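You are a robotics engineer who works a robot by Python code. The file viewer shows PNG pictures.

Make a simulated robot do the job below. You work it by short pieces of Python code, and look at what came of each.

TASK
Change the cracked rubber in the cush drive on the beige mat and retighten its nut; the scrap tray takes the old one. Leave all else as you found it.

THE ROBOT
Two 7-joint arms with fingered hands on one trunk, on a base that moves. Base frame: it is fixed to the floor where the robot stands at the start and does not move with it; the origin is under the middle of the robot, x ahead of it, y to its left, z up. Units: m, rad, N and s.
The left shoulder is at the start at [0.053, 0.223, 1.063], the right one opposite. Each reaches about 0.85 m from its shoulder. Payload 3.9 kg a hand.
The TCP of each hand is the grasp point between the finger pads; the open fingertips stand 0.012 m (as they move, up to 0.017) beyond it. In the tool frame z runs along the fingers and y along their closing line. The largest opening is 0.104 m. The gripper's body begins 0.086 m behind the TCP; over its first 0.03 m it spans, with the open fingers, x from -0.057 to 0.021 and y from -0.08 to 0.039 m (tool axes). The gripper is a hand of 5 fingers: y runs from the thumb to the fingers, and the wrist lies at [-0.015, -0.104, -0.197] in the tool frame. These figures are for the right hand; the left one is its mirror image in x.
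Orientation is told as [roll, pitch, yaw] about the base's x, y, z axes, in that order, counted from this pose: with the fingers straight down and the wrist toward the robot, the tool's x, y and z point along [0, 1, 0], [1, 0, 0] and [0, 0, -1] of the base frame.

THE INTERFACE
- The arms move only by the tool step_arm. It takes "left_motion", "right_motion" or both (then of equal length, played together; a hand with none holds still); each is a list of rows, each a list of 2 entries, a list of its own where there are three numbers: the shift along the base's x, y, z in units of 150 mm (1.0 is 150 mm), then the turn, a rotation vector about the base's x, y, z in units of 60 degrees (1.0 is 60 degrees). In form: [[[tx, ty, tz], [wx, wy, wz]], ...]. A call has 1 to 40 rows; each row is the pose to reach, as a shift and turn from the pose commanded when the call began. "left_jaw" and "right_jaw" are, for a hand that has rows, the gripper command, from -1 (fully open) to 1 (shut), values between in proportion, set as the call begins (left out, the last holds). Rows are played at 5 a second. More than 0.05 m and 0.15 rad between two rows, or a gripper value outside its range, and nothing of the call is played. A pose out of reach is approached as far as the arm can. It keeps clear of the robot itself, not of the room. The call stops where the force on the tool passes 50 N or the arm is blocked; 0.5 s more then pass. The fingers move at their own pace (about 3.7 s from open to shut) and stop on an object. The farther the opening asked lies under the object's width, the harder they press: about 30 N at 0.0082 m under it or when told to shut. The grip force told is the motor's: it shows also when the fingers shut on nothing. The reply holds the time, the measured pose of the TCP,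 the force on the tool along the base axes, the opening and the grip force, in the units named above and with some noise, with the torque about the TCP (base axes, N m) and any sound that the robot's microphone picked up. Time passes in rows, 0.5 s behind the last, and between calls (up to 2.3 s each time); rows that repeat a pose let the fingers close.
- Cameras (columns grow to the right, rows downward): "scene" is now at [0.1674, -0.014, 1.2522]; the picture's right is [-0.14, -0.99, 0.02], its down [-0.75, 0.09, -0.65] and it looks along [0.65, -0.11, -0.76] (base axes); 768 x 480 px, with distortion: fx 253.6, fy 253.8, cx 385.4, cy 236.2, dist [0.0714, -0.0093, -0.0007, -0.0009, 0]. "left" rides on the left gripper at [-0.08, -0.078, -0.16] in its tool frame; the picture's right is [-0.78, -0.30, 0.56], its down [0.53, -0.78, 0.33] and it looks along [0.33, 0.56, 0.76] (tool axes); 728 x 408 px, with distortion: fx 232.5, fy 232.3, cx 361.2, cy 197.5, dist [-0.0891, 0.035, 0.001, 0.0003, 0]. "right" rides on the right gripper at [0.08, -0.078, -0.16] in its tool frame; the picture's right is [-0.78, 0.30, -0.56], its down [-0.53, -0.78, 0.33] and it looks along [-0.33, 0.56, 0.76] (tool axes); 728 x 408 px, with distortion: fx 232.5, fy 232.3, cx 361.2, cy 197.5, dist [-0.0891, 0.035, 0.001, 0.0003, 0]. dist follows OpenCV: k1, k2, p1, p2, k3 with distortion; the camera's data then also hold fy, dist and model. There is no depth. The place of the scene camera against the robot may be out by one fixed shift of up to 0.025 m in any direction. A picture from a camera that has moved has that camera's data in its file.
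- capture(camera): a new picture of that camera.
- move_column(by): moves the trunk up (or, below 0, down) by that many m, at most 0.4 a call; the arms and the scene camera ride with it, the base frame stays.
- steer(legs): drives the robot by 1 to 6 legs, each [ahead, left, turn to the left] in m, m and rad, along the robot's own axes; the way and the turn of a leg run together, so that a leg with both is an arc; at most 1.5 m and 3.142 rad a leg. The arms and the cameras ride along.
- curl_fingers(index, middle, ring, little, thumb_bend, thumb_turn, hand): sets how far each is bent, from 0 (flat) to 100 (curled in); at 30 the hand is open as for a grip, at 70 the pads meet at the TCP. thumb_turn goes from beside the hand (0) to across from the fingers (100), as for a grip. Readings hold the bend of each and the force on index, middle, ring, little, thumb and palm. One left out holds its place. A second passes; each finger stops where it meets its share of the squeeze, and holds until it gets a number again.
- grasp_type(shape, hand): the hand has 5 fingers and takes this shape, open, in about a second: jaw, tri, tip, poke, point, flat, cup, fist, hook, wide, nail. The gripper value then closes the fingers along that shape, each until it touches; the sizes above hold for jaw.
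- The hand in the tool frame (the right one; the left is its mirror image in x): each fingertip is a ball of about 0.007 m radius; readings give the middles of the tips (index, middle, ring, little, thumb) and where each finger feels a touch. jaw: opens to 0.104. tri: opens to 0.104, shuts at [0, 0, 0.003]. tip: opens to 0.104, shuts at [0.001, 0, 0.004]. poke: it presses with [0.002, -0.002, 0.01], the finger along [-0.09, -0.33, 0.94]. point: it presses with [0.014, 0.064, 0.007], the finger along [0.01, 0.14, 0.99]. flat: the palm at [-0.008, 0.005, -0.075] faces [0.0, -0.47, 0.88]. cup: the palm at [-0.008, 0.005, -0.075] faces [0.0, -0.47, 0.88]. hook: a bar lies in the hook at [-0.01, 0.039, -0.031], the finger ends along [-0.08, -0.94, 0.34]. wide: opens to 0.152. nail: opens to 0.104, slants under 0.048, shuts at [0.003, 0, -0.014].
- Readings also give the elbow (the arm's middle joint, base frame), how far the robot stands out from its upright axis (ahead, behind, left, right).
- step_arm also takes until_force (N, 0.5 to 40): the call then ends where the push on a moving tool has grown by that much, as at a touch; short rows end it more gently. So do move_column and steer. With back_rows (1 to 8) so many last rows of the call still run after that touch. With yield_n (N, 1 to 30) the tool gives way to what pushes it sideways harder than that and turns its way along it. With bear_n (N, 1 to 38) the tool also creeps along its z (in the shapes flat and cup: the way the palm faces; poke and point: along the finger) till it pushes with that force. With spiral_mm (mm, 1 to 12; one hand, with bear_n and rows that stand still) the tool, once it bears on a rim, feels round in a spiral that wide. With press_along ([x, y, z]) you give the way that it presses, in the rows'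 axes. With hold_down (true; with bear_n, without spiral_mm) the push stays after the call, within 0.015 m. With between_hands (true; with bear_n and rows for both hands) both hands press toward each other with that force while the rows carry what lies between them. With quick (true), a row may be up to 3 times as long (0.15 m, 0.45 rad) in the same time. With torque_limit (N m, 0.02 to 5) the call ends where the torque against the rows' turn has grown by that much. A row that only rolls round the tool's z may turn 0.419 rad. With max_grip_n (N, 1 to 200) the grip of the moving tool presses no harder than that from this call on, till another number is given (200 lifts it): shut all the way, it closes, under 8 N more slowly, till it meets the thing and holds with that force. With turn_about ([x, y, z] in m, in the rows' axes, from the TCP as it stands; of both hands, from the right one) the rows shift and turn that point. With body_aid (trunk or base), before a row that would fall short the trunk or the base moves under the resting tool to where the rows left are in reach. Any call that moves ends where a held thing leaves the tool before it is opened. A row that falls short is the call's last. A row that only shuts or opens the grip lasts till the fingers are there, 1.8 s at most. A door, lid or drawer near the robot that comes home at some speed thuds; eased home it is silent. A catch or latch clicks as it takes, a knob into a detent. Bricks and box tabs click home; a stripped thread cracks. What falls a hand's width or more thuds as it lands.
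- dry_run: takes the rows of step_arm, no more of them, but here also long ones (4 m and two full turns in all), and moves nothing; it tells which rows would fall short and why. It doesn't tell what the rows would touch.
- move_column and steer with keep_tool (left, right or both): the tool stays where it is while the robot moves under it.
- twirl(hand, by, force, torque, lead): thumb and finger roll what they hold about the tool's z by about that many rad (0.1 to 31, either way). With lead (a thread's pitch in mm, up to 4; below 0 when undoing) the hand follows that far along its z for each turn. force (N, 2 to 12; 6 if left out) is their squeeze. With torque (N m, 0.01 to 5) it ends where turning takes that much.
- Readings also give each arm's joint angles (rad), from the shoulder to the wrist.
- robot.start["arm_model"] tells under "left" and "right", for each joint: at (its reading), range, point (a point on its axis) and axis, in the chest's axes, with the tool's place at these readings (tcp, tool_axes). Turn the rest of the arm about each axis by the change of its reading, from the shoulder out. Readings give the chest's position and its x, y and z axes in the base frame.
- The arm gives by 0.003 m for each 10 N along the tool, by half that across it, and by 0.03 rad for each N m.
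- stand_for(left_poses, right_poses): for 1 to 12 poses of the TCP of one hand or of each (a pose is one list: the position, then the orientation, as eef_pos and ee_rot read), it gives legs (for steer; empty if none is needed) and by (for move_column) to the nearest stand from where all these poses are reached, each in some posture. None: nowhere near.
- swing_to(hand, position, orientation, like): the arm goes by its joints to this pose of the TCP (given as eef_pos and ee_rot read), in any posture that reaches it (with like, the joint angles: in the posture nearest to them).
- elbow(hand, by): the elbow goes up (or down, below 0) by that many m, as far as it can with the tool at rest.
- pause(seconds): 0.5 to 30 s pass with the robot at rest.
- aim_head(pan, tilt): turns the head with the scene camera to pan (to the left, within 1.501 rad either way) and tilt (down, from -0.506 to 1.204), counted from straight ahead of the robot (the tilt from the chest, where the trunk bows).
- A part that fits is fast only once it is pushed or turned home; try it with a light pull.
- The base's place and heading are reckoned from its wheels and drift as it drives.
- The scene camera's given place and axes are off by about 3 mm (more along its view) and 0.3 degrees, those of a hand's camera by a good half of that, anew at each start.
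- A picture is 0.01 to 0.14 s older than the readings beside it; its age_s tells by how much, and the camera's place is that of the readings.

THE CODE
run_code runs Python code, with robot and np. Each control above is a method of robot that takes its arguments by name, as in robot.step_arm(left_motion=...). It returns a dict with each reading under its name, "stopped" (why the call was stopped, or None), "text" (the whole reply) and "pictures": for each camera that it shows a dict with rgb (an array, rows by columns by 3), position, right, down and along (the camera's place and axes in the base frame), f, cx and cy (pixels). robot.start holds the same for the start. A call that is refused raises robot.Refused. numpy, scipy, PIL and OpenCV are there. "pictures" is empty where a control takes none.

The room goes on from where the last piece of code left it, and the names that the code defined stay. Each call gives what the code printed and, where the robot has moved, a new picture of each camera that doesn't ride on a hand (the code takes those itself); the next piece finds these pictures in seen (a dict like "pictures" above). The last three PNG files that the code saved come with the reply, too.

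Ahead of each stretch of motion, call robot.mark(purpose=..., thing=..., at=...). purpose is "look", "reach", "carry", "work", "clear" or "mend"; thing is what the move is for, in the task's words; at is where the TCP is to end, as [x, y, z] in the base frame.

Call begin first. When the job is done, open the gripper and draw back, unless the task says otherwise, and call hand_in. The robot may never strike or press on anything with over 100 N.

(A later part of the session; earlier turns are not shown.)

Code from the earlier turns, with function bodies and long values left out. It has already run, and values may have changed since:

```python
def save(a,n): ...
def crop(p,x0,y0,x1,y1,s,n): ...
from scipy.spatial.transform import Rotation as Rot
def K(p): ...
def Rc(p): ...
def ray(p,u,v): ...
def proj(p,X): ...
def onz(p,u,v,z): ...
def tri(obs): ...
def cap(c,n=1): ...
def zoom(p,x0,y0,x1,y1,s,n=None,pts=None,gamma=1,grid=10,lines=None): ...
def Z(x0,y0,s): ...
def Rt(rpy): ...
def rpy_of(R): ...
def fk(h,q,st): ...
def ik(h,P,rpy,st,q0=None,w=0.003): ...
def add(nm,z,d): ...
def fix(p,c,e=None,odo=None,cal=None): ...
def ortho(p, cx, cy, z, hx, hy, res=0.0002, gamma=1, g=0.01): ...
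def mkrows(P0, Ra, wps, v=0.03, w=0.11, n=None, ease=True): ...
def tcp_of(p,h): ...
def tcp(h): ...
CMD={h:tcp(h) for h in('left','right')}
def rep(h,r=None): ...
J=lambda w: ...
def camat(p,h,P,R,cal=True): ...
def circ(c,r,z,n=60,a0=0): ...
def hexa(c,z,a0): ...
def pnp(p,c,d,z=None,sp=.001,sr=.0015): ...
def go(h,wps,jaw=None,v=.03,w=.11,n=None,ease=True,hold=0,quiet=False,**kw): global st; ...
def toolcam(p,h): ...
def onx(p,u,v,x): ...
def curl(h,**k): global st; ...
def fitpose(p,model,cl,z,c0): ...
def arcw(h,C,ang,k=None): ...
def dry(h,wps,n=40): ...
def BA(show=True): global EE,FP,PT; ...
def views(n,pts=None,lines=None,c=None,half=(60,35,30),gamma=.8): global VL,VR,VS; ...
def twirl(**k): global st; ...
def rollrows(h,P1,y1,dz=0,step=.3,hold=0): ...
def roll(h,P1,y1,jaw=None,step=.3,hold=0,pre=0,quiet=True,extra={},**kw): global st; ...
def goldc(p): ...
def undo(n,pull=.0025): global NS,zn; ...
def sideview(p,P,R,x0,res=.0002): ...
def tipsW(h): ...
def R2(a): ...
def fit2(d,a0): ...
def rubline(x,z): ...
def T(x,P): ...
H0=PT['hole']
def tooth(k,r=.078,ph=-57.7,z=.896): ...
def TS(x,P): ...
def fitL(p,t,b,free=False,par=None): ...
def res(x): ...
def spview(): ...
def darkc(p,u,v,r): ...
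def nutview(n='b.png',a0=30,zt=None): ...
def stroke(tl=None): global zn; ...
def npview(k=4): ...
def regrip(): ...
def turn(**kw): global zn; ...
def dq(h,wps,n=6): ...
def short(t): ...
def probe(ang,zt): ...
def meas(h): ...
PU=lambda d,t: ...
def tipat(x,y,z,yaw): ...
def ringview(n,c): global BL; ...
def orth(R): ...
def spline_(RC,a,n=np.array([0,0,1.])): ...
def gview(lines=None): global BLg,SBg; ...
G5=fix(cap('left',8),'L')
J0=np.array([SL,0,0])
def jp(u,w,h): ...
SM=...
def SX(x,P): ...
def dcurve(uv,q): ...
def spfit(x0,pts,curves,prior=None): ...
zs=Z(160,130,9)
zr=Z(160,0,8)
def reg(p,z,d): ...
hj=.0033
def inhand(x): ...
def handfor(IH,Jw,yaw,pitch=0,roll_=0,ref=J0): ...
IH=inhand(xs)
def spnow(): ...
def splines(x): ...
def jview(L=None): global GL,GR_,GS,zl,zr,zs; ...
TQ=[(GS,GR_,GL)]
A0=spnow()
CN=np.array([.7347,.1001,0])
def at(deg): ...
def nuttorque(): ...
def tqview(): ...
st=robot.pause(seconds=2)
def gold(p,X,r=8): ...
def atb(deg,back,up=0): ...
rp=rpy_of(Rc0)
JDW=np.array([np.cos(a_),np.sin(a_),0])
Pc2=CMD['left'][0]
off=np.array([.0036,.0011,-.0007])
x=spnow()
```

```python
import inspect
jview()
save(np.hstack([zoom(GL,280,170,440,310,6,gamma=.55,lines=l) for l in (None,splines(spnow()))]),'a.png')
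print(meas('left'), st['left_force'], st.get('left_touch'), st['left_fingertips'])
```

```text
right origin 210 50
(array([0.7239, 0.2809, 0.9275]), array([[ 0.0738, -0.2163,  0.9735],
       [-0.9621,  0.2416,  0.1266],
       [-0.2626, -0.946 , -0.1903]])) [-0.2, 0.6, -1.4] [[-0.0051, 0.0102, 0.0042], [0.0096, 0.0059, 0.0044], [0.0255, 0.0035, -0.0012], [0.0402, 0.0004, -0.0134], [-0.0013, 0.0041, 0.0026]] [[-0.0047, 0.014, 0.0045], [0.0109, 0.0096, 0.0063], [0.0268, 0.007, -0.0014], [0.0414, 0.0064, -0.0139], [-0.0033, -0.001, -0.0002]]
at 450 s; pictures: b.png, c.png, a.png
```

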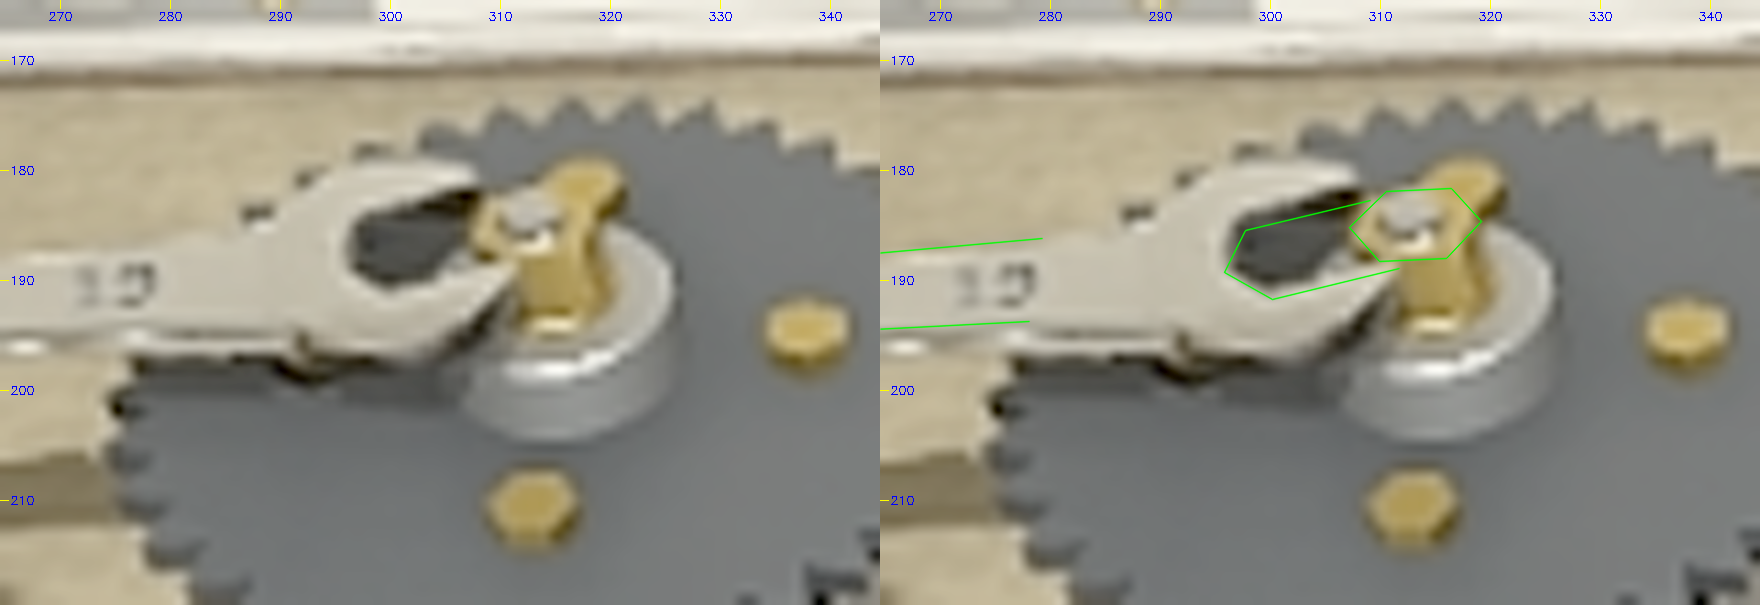

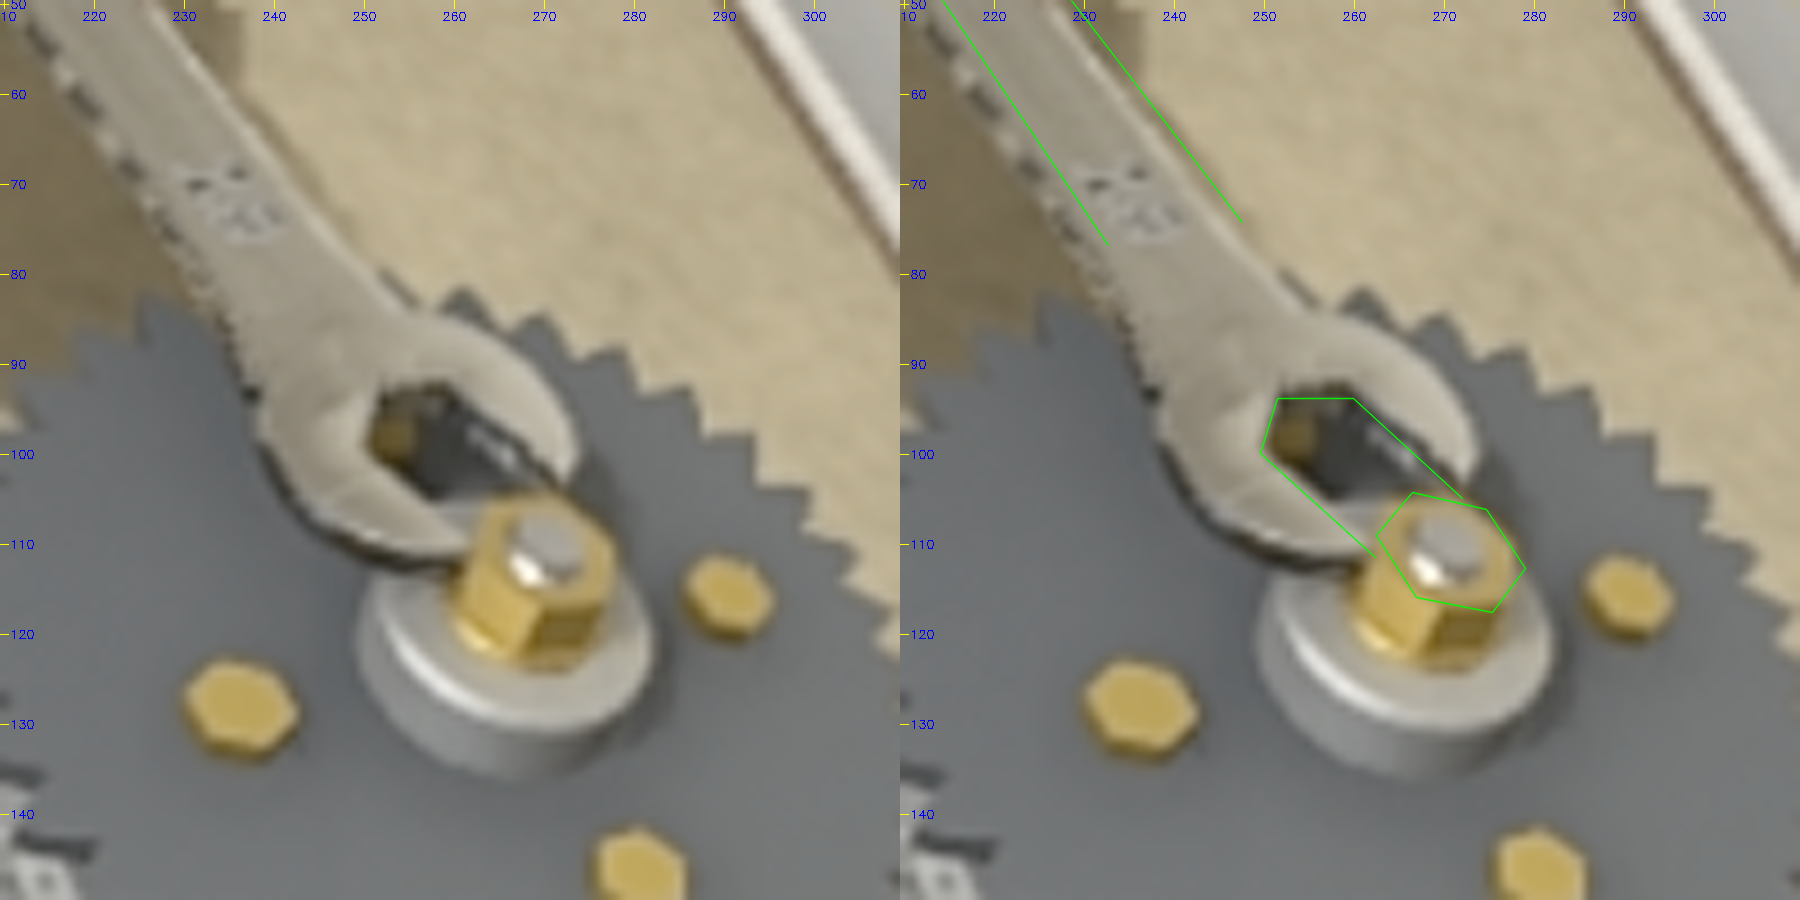

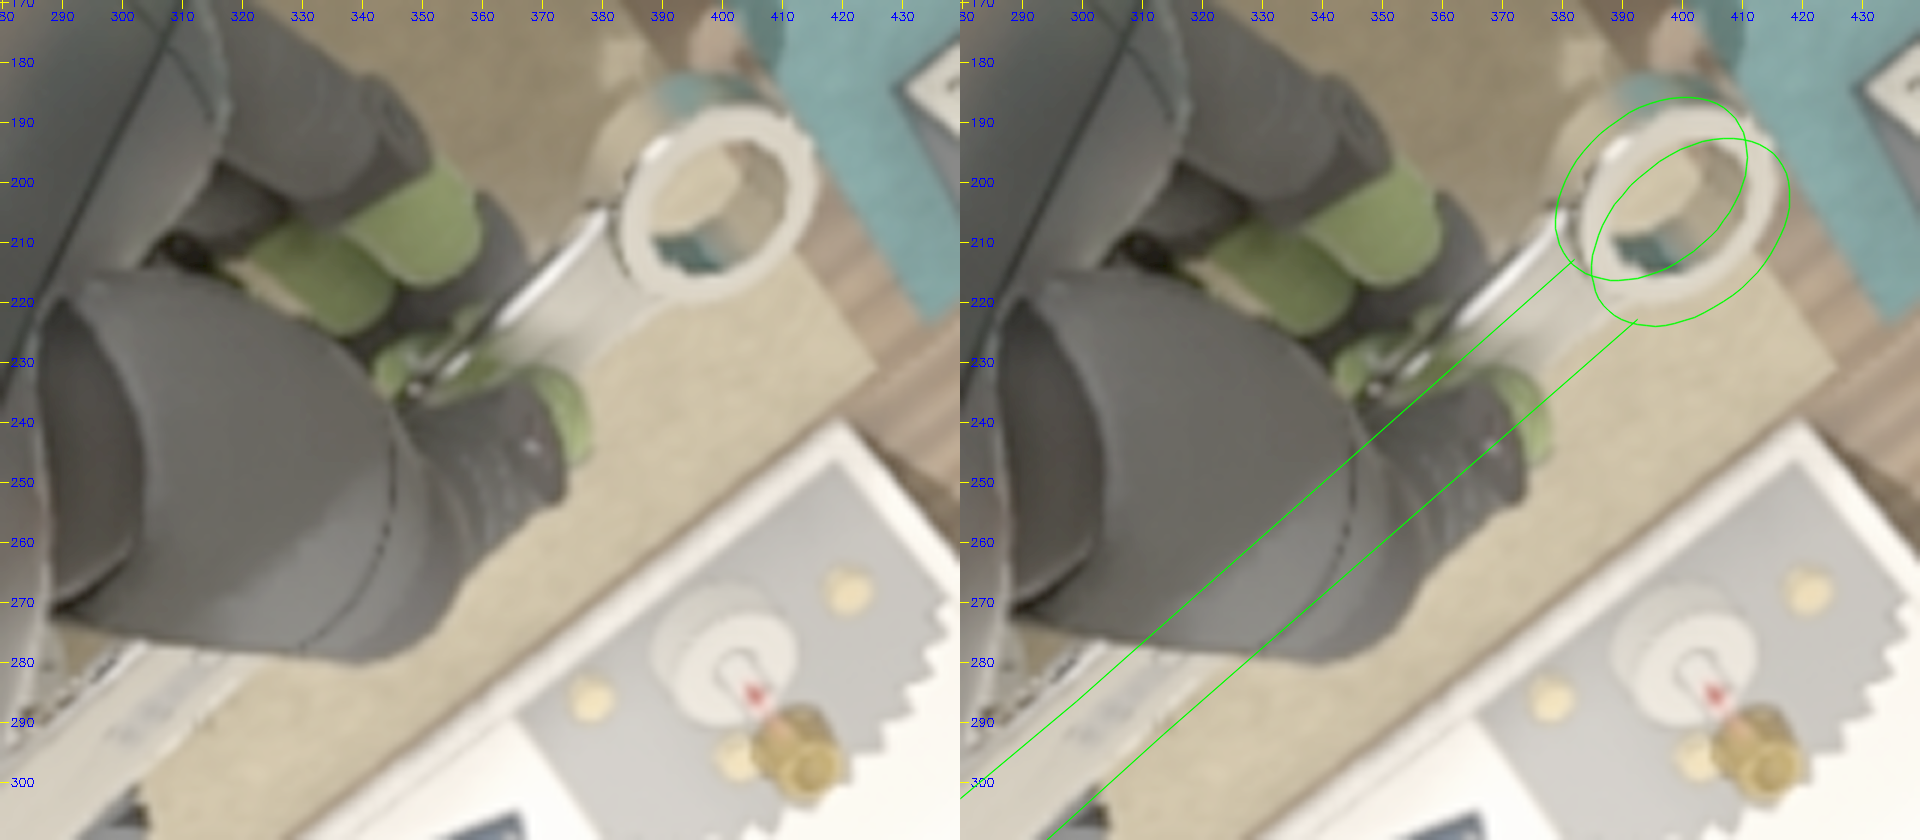

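```python
zl2=Z(280,170,6)
pts=[(GS,zs,dict(ft=(475,185),nt=(517,262),V=(347,255),ns=(392,288),fs=(365,212),**{'19':(118,285)}),1.5),
     (GR_,zr,dict(ft=(570,478),nt=(462,545),V=(385,385),fs=(445,380),ns=(365,445),**{'19':(235,203)}),1.0)]
curves=[(GL,zl2,'rt',[(745,105),(790,120),(815,160),(812,205),(790,252),(745,290),(700,301),(655,290),(625,250),(620,210),(640,165),(680,125)],1.),
        (GL,zl2,'rb',[(720,72),(670,78),(620,108),(590,155),(585,190)],1.)]
xs=spfit(spnow(),pts,curves)
L=splines(xs)+[hexa(H0,.9252,47.5),hexa(H0,.9142,47.5)]
save(np.hstack([zoom(GS,265,165,345,220,11,gamma=.7,lines=l) for l in(None,L)]),'b.png')
save(np.hstack([zoom(GR_,230,75,295,140,14,gamma=.7,lines=l) for l in(None,L)]),'c.png')
save(np.hstack([ortho(p,.735,.115,.9245,.03,.04,.0001,.7,.01) for p in(GS,GR_)]),'a.png')
print(H0)
```

```text
ring [0.7227 0.3203 0.9163] jaw [0.7269 0.1196 0.9257] ypr [-88.8015  -2.6666   5.1533] off [ 2.8895 -0.0761] res [ 1.1 -1.   0.1 -0.6 -0.8  1.3 -0.2  0.6 -0.7  0.6 -0.4 -0.8 -0.3 -0.1  1.1  0.3 -1.2  0.4  0.7  0.4 -0.9  0.2  1.2 -0.8 -0.2 -0.4 -0.2 -0.1  0.5  0.6 -0.
 -0.6 -0.8  0.1  0.1  0.1  0.  -0.   0.4  0.3  0.   1.  -0. ]
[0.7347 0.1001 0.9112]
at 450 s; pictures: b.png, c.png, a.png
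```

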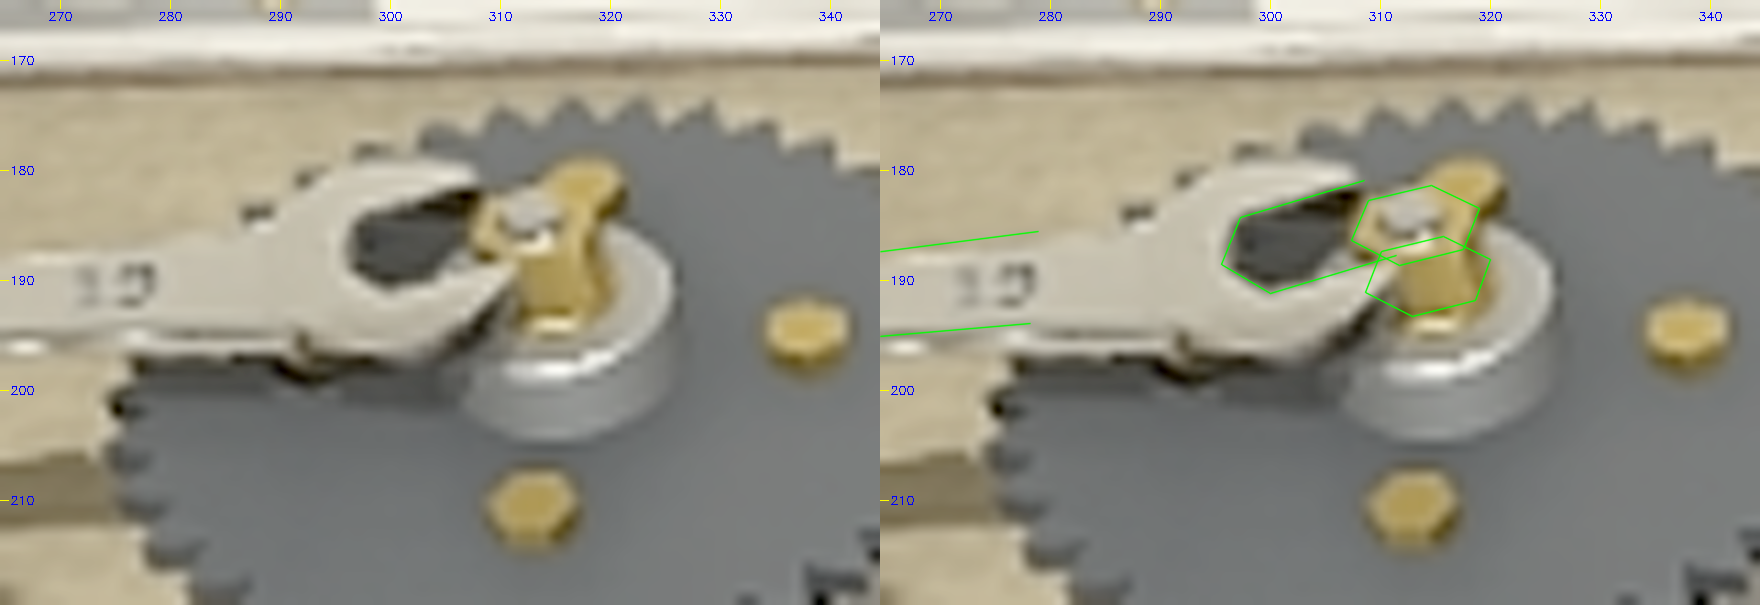

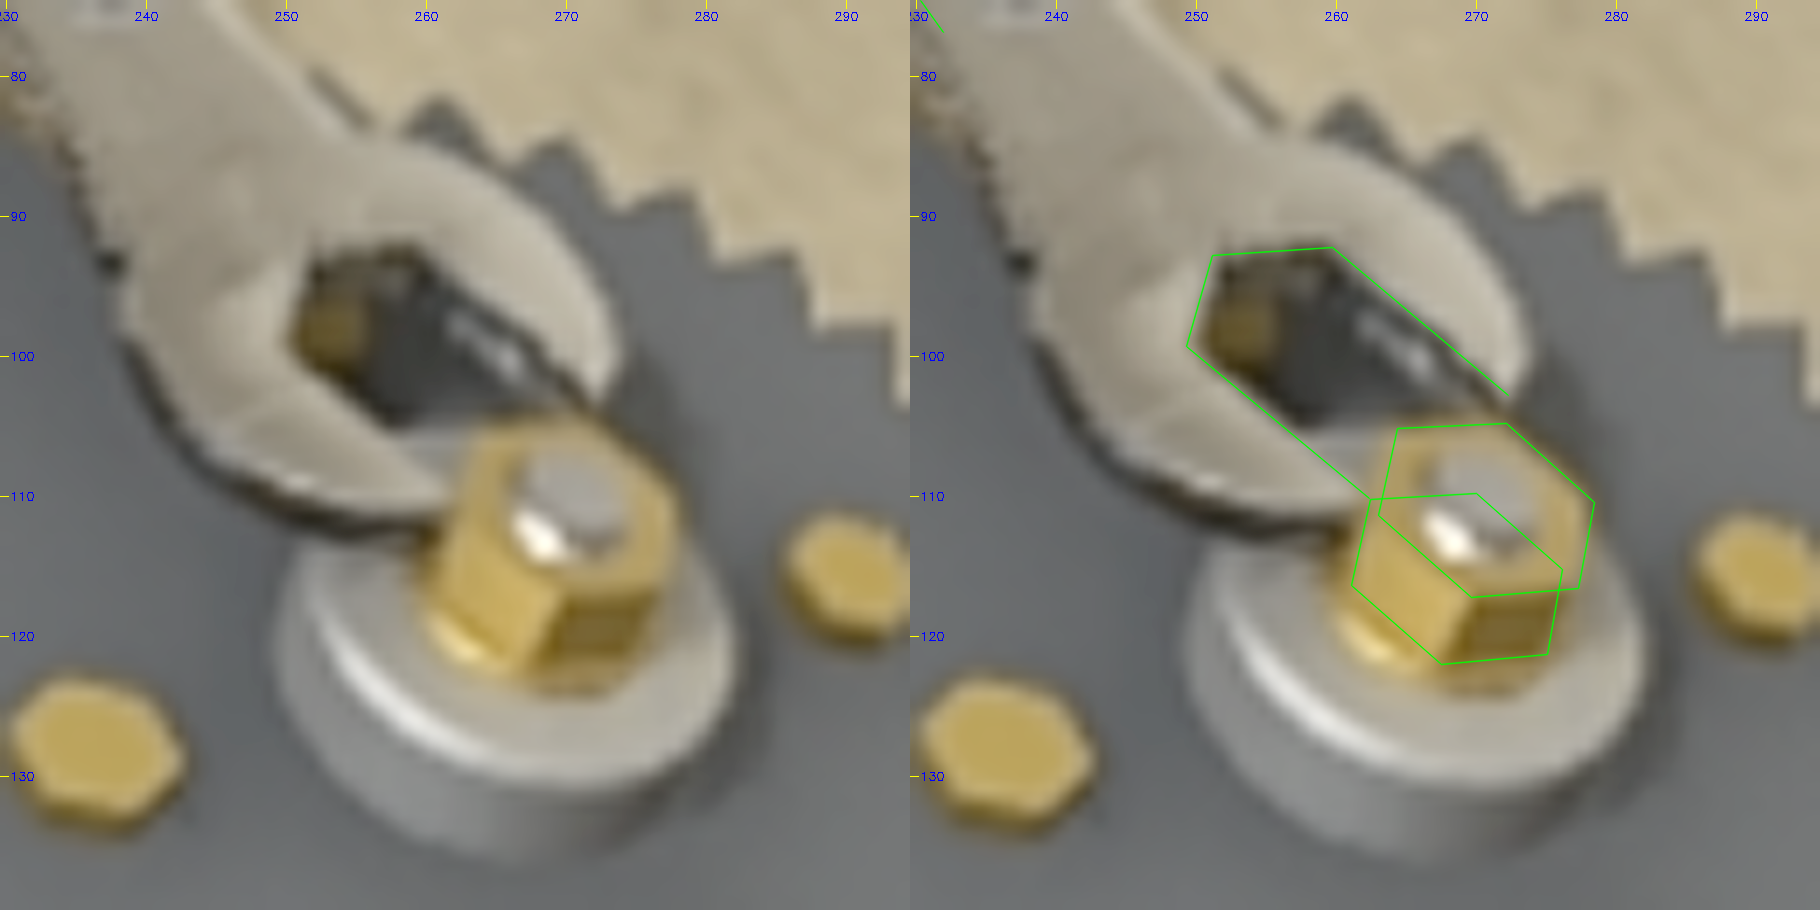

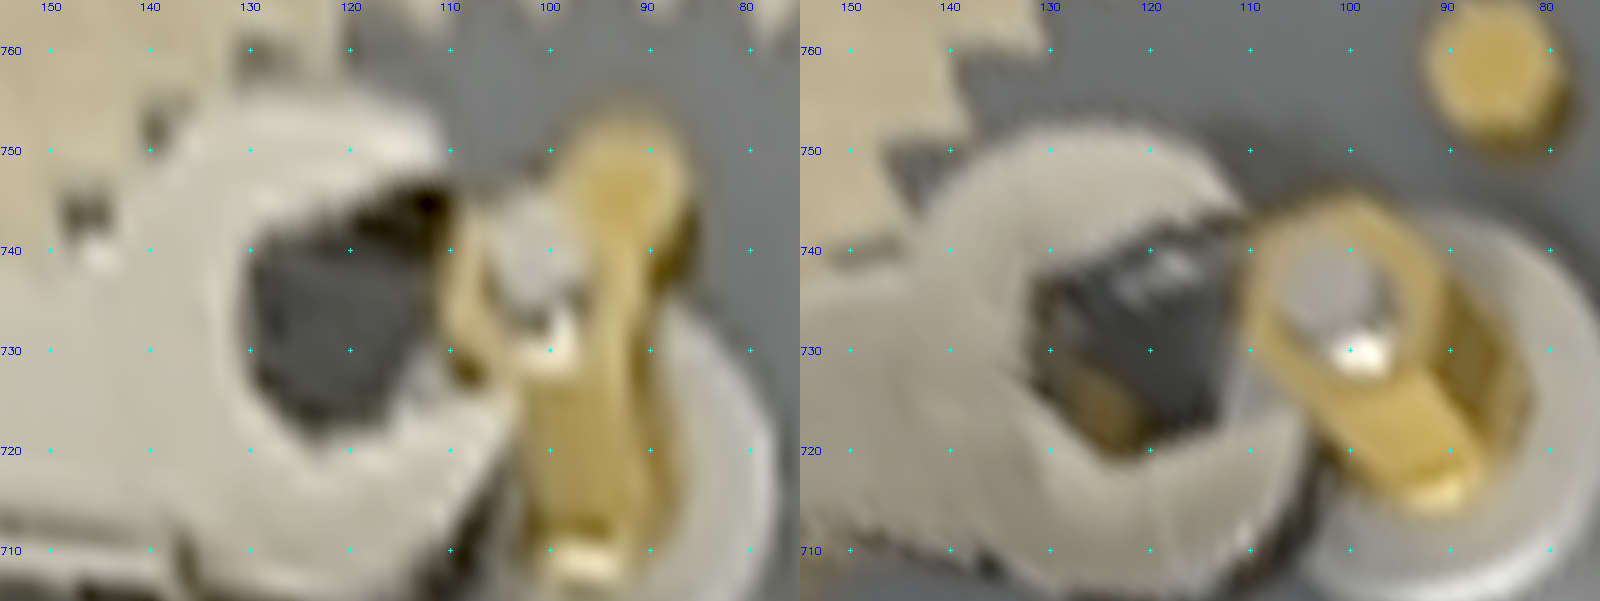

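```python
Rs=Rot.from_euler('ZYX',[-88.9,-1.8,5.5],degrees=True)
xs2=np.r_[np.array([.7274,.1199,.925])-Rs.as_matrix()@J0,Rs.as_rotvec()]
IH_old=IH;IH=inhand(xs2)
a=np.radians(-72.5);jd=np.array([np.cos(a),np.sin(a),0])
NJ=np.array([.7347,.1001,.9205])
w1=handfor(IH,NJ-jd*.027,-88.0)
P0,R0=CMD['left']
print(w1,dq('left',[w1]))
robot.mark(purpose='mend',thing='spanner jaw onto the nut',at=[float(v) for v in w1[0]])
go('left',[(P0-jd*.004,rpy_of(R0)),w1],n=7,hold=2,until_force=4)
jview()
L=splines(spnow())+[hexa(H0,.9252,47.5),hexa(H0,.9142,47.5)]
save(np.hstack([zoom(GS,265,165,345,220,11,gamma=.7,lines=l) for l in(None,L)]),'b.png')
save(np.hstack([zoom(GR_,230,75,295,140,14,gamma=.7,lines=l) for l in(None,L)]),'c.png')
save(np.hstack([ortho(p,.735,.115,.9245,.03,.04,.0001,.7,.01) for p in(GS,GR_)]),'a.png')
```

```text
(array([0.7212, 0.2866, 0.9281]), array([-0.8151,  1.151 ,  2.435 ])) every row is in reach
left fingertips at the last pose, as now bent (base frame): [[0.721, 0.294, 0.915], [0.724, 0.278, 0.914], [0.72, 0.261, 0.913], [0.708, 0.246, 0.914], [0.721, 0.288, 0.929]]
t 452.3 STOP None
  left tcp [0.7202 0.2876 0.9283] [-0.819   1.1476  2.4282] read [0.7214, 0.286, 0.9278] [-0.817, 1.15, 2.43] cmd [0.7212 0.2866 0.9281] [-0.8151  1.151   2.435 ]
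  F [0.7, -0.2, -1.8] M [0.11, -0.02, -0.04] w 0.0009 g 20.0 ff [10.2, 6.2, 3.9, 0.5, 19.3, 0.0]
   left_mean force [0.02, 0.12, -1.81]
   left_touch [[-0.0052, 0.0108, 0.0039], [0.0102, 0.0062, 0.0039], [0.0261, 0.0028, -0.0024], [0.0399, 0.0011, -0.0129], [-0.001, 0.0041, 0.0015]]
   right_mean force [-0.27, -0.02, -0.09]
   left joints allow a turn about the tool's z of [0.698, -1.571]
right origin 210 50
at 452 s; pictures: scene, b.png, c.png, a.png
```

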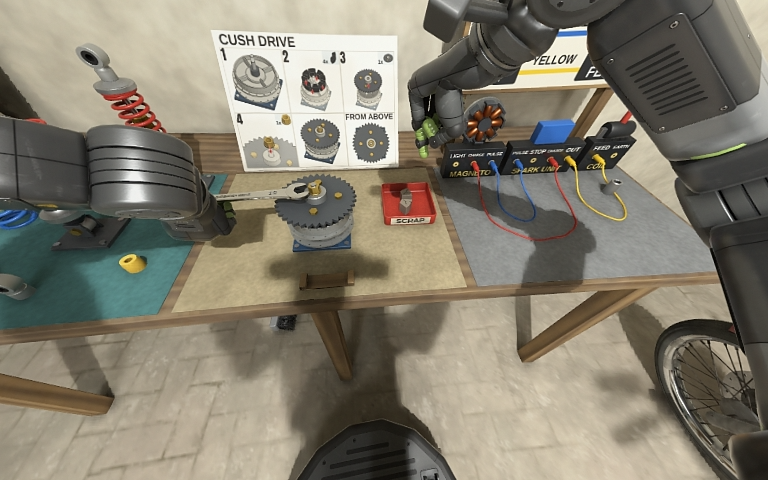

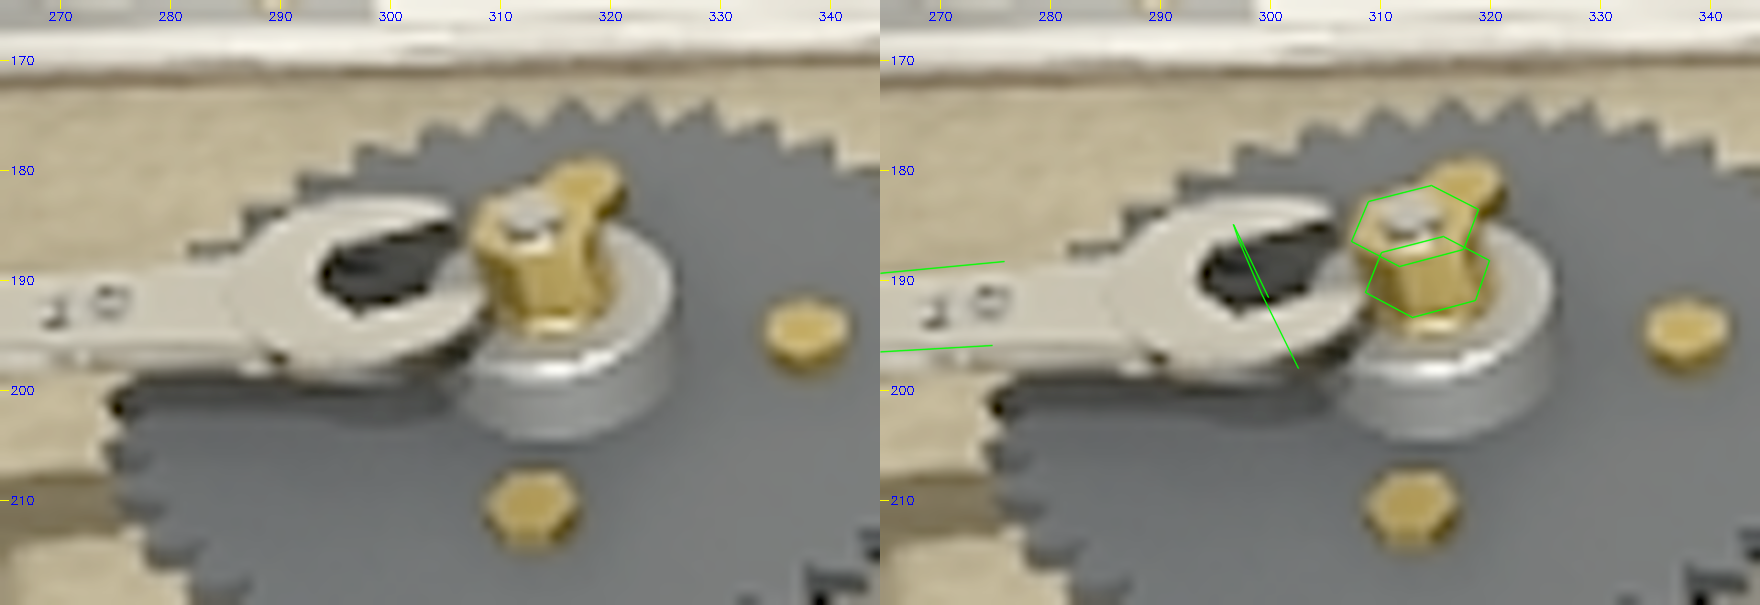

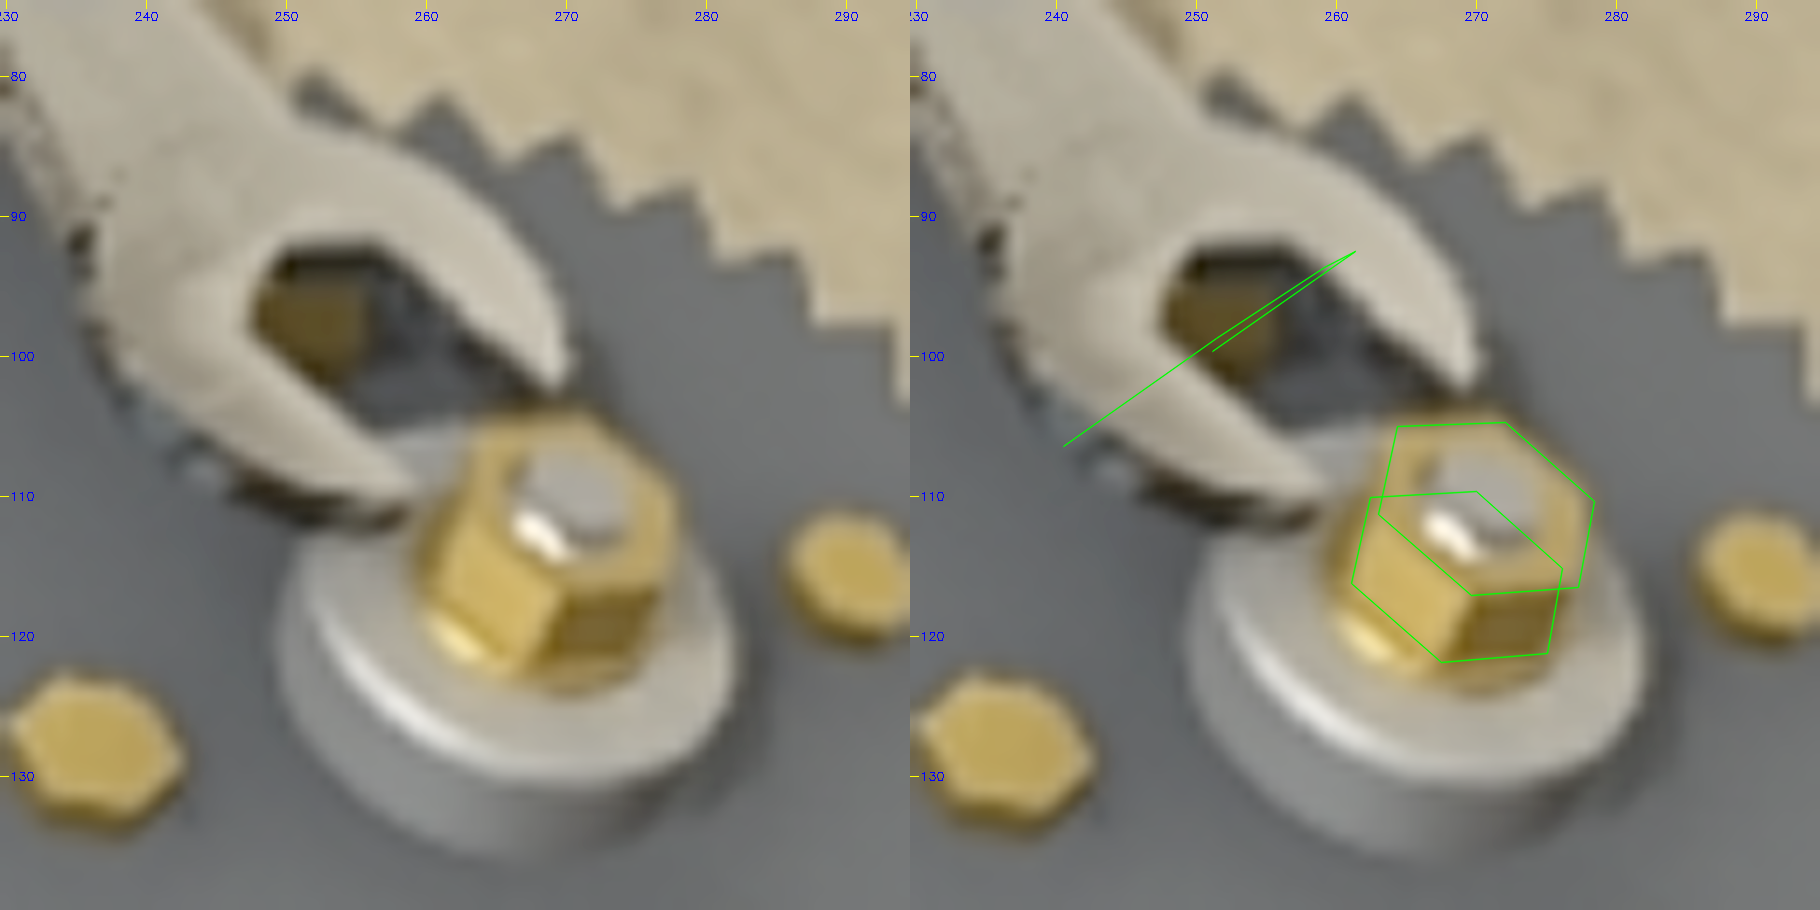

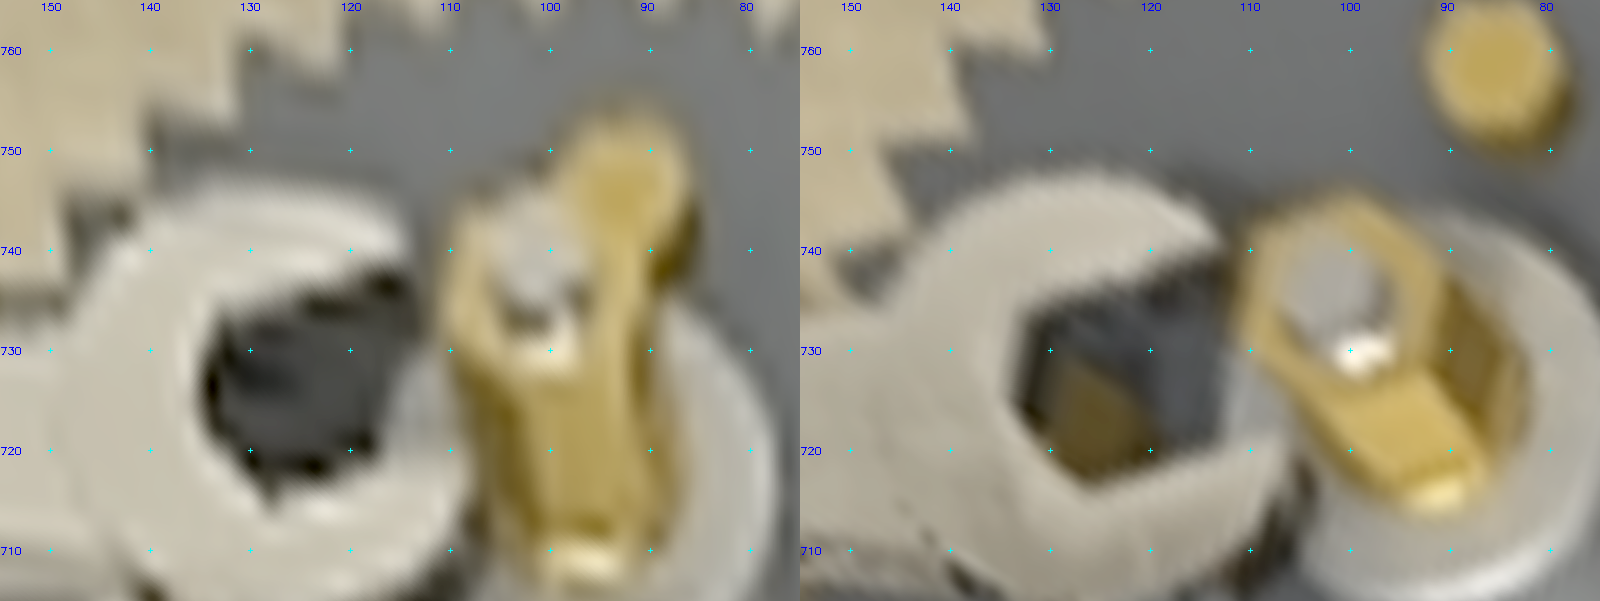

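```python
JD=jd.copy();jd=np.array([np.cos(np.radians(15.3)),np.sin(np.radians(15.3)),0])
print(jp(.0155,.0098,hj),SM['ft'])
def nview(ang=47.5):
    jview()
    L=splines(spnow())+[hexa(H0,.9252,ang),hexa(H0,.9142,ang)]
    save(np.hstack([zoom(GS,265,165,345,220,11,gamma=.7,lines=l) for l in(None,L)]),'b.png')
    save(np.hstack([zoom(GR_,230,75,295,140,14,gamma=.7,lines=l) for l in(None,L)]),'c.png')
    save(np.hstack([ortho(p,.735,.115,.9245,.03,.04,.0001,.7,.01) for p in(GS,GR_)]),'a.png')
NJ=np.array([.7345,.1001,.9208])
w2=handfor(IH,NJ,-88.0)
robot.mark(purpose='work',thing='spanner jaw onto the nut',at=[float(v) for v in w2[0]])
go('left',[w2],n=12,ease=False,hold=2,until_force=3.5)
nview()
```

```text
[0.2134 0.0135 0.0033] [0.2132 0.0142 0.0033]
t 455.7 STOP stopped in row 14 (left hand): the force on the tool changed by as much as was asked; the commanded pose now lies on the row's line, as far along as the tool got
  left tcp [0.728  0.2625 0.9282] [-0.8191  1.1472  2.4288] read [0.7287, 0.2602, 0.9279] [-0.816, 1.149, 2.431] cmd [0.7284 0.2614 0.928 ] [-0.8176  1.1481  2.4299]
  F [-0.6, 2.7, -2.5] M [0.14, -0.01, -0.05] w 0.0009 g 20.4 ff [10.2, 6.1, 3.8, 0.6, 19.0, 0.1]
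   left_mean force [-0.65, 2.87, -1.78]
   left_touch [[-0.0045, 0.0098, 0.0043], [0.0107, 0.0056, 0.0045], [0.0261, 0.0031, -0.0024], [0.0393, 0.0011, -0.0125], [-0.0013, 0.0037, 0.0018]]
   right_mean force [-0.01, 0.07, 0.04]
   left joints allow a turn about the tool's z of [0.349, -1.571]
   stopped in row 14 (left hand) the force on the tool changed by as much as was asked; the commanded pose now lies on the row's line, as far along as the tool got
right origin 210 50
at 456 s; pictures: scene, b.png, c.png, a.png
```

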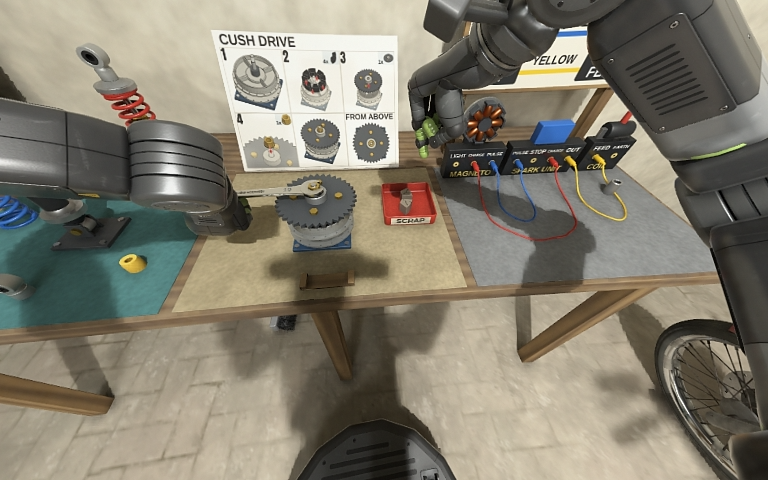

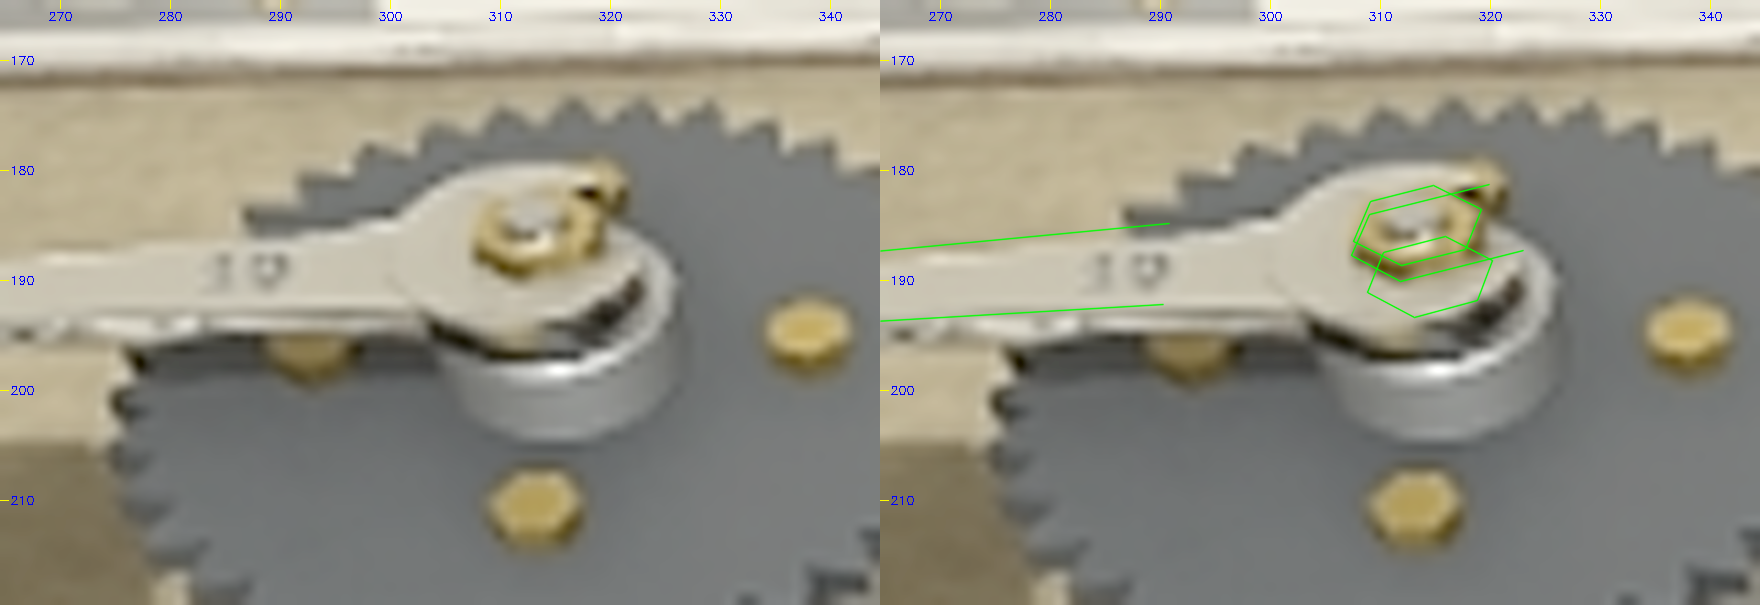

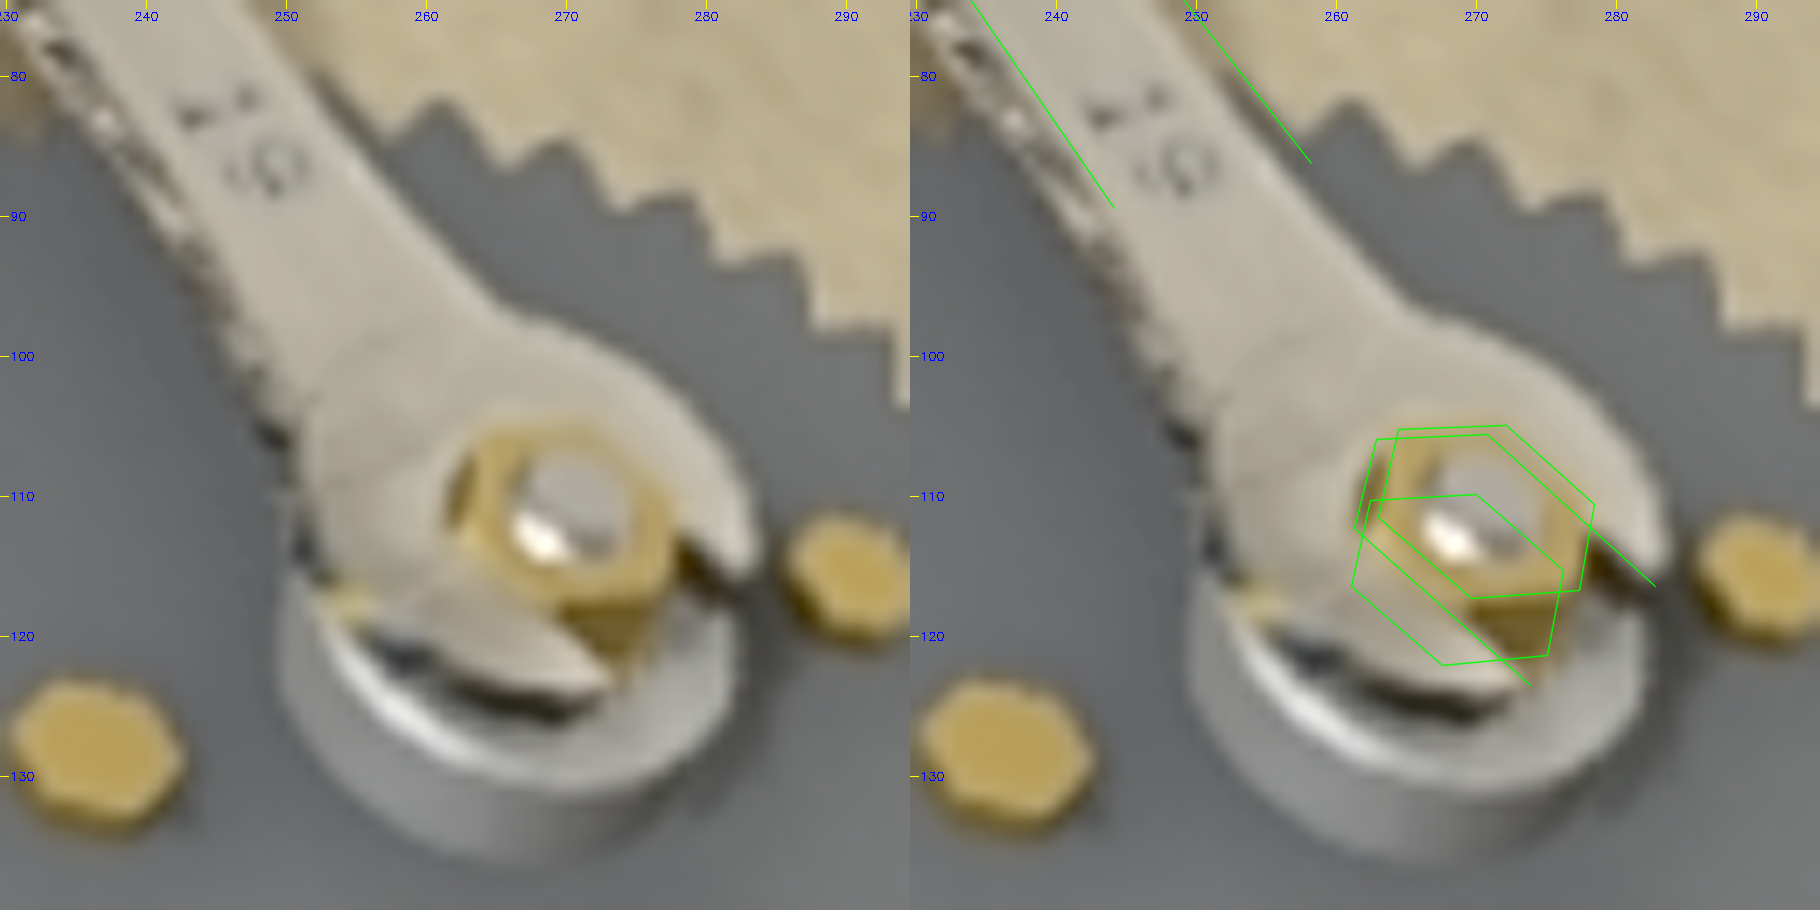

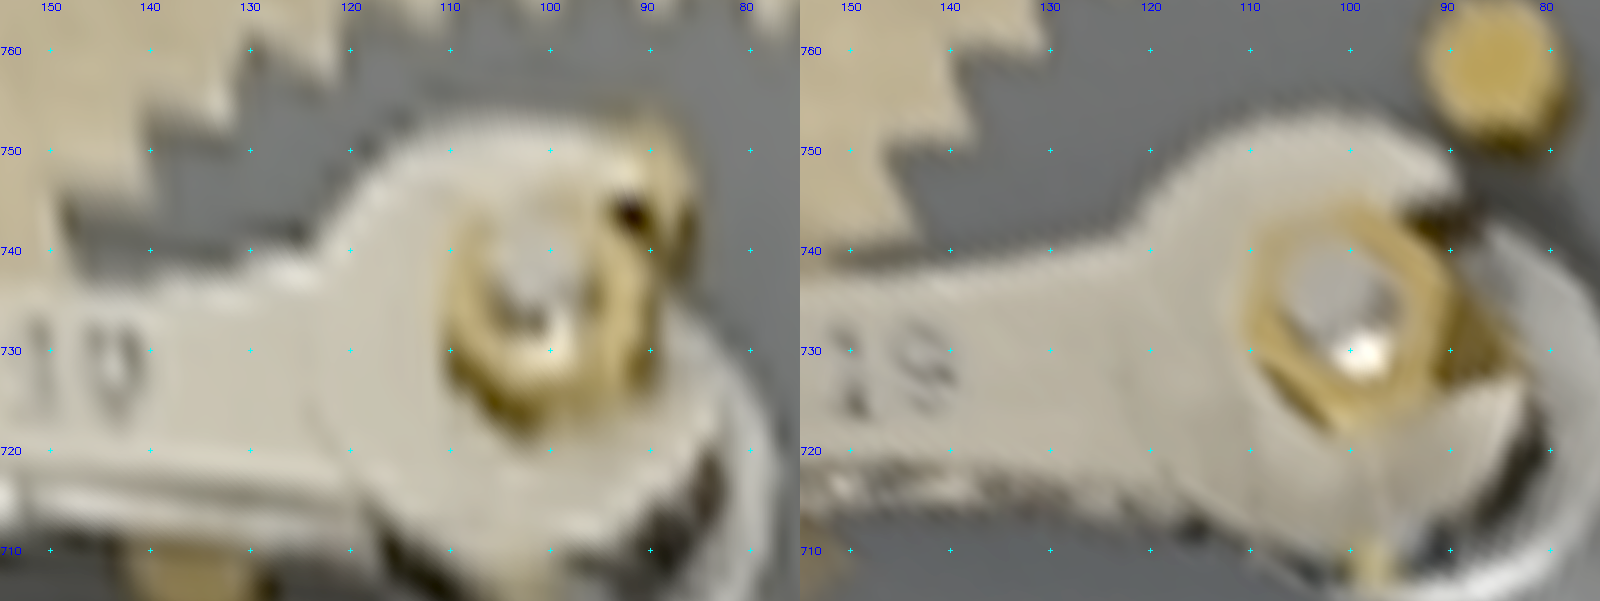

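```python
PA,RA=CMD['left'];PA=PA-JD*.0005;NY=-72.7
print(CN)
TQ.clear();tqview()
robot.mark(purpose='work',thing='tighten the nut',at=[float(v) for v in at(-25)[0]])
go('left',[at(d) for d in np.arange(-2.5,-25.1,-2.5)],n=20,ease=False,hold=3,until_force=4.5)
nuttorque();tqview()
```

```text
[0.7347 0.1001 0.    ]
t 460.4 STOP None
  left tcp [0.7953 0.2501 0.9275] [-0.8204  1.1486  1.9906] read [0.7956, 0.2486, 0.9287] [-0.822, 1.152, 1.987] cmd [0.7972 0.2494 0.928 ] [-0.8176  1.1481  1.9936]
  F [-3.9, -0.3, -1.6] M [0.12, 0.02, -0.01] w 0.0009 g 20.4 ff [10.4, 6.4, 4.1, 0.5, 19.6, 0.0]
   left_mean force [-3.69, -0.65, -1.61]
   left_touch [[-0.0038, 0.0101, 0.0046], [0.0096, 0.0055, 0.0036], [0.0259, 0.0024, -0.0025], [0.04, 0.0004, -0.0132], [-0.0012, 0.0033, 0.0011]]
   right_mean force [0.21, 0.4, -0.08]
   left joints allow a turn about the tool's z of [1.222, -1.571]
hand angle -24.5 torque 0.50 radial -2.0 Fz -1.6
at 460 s; pictures: scene, a.png, b.png
```

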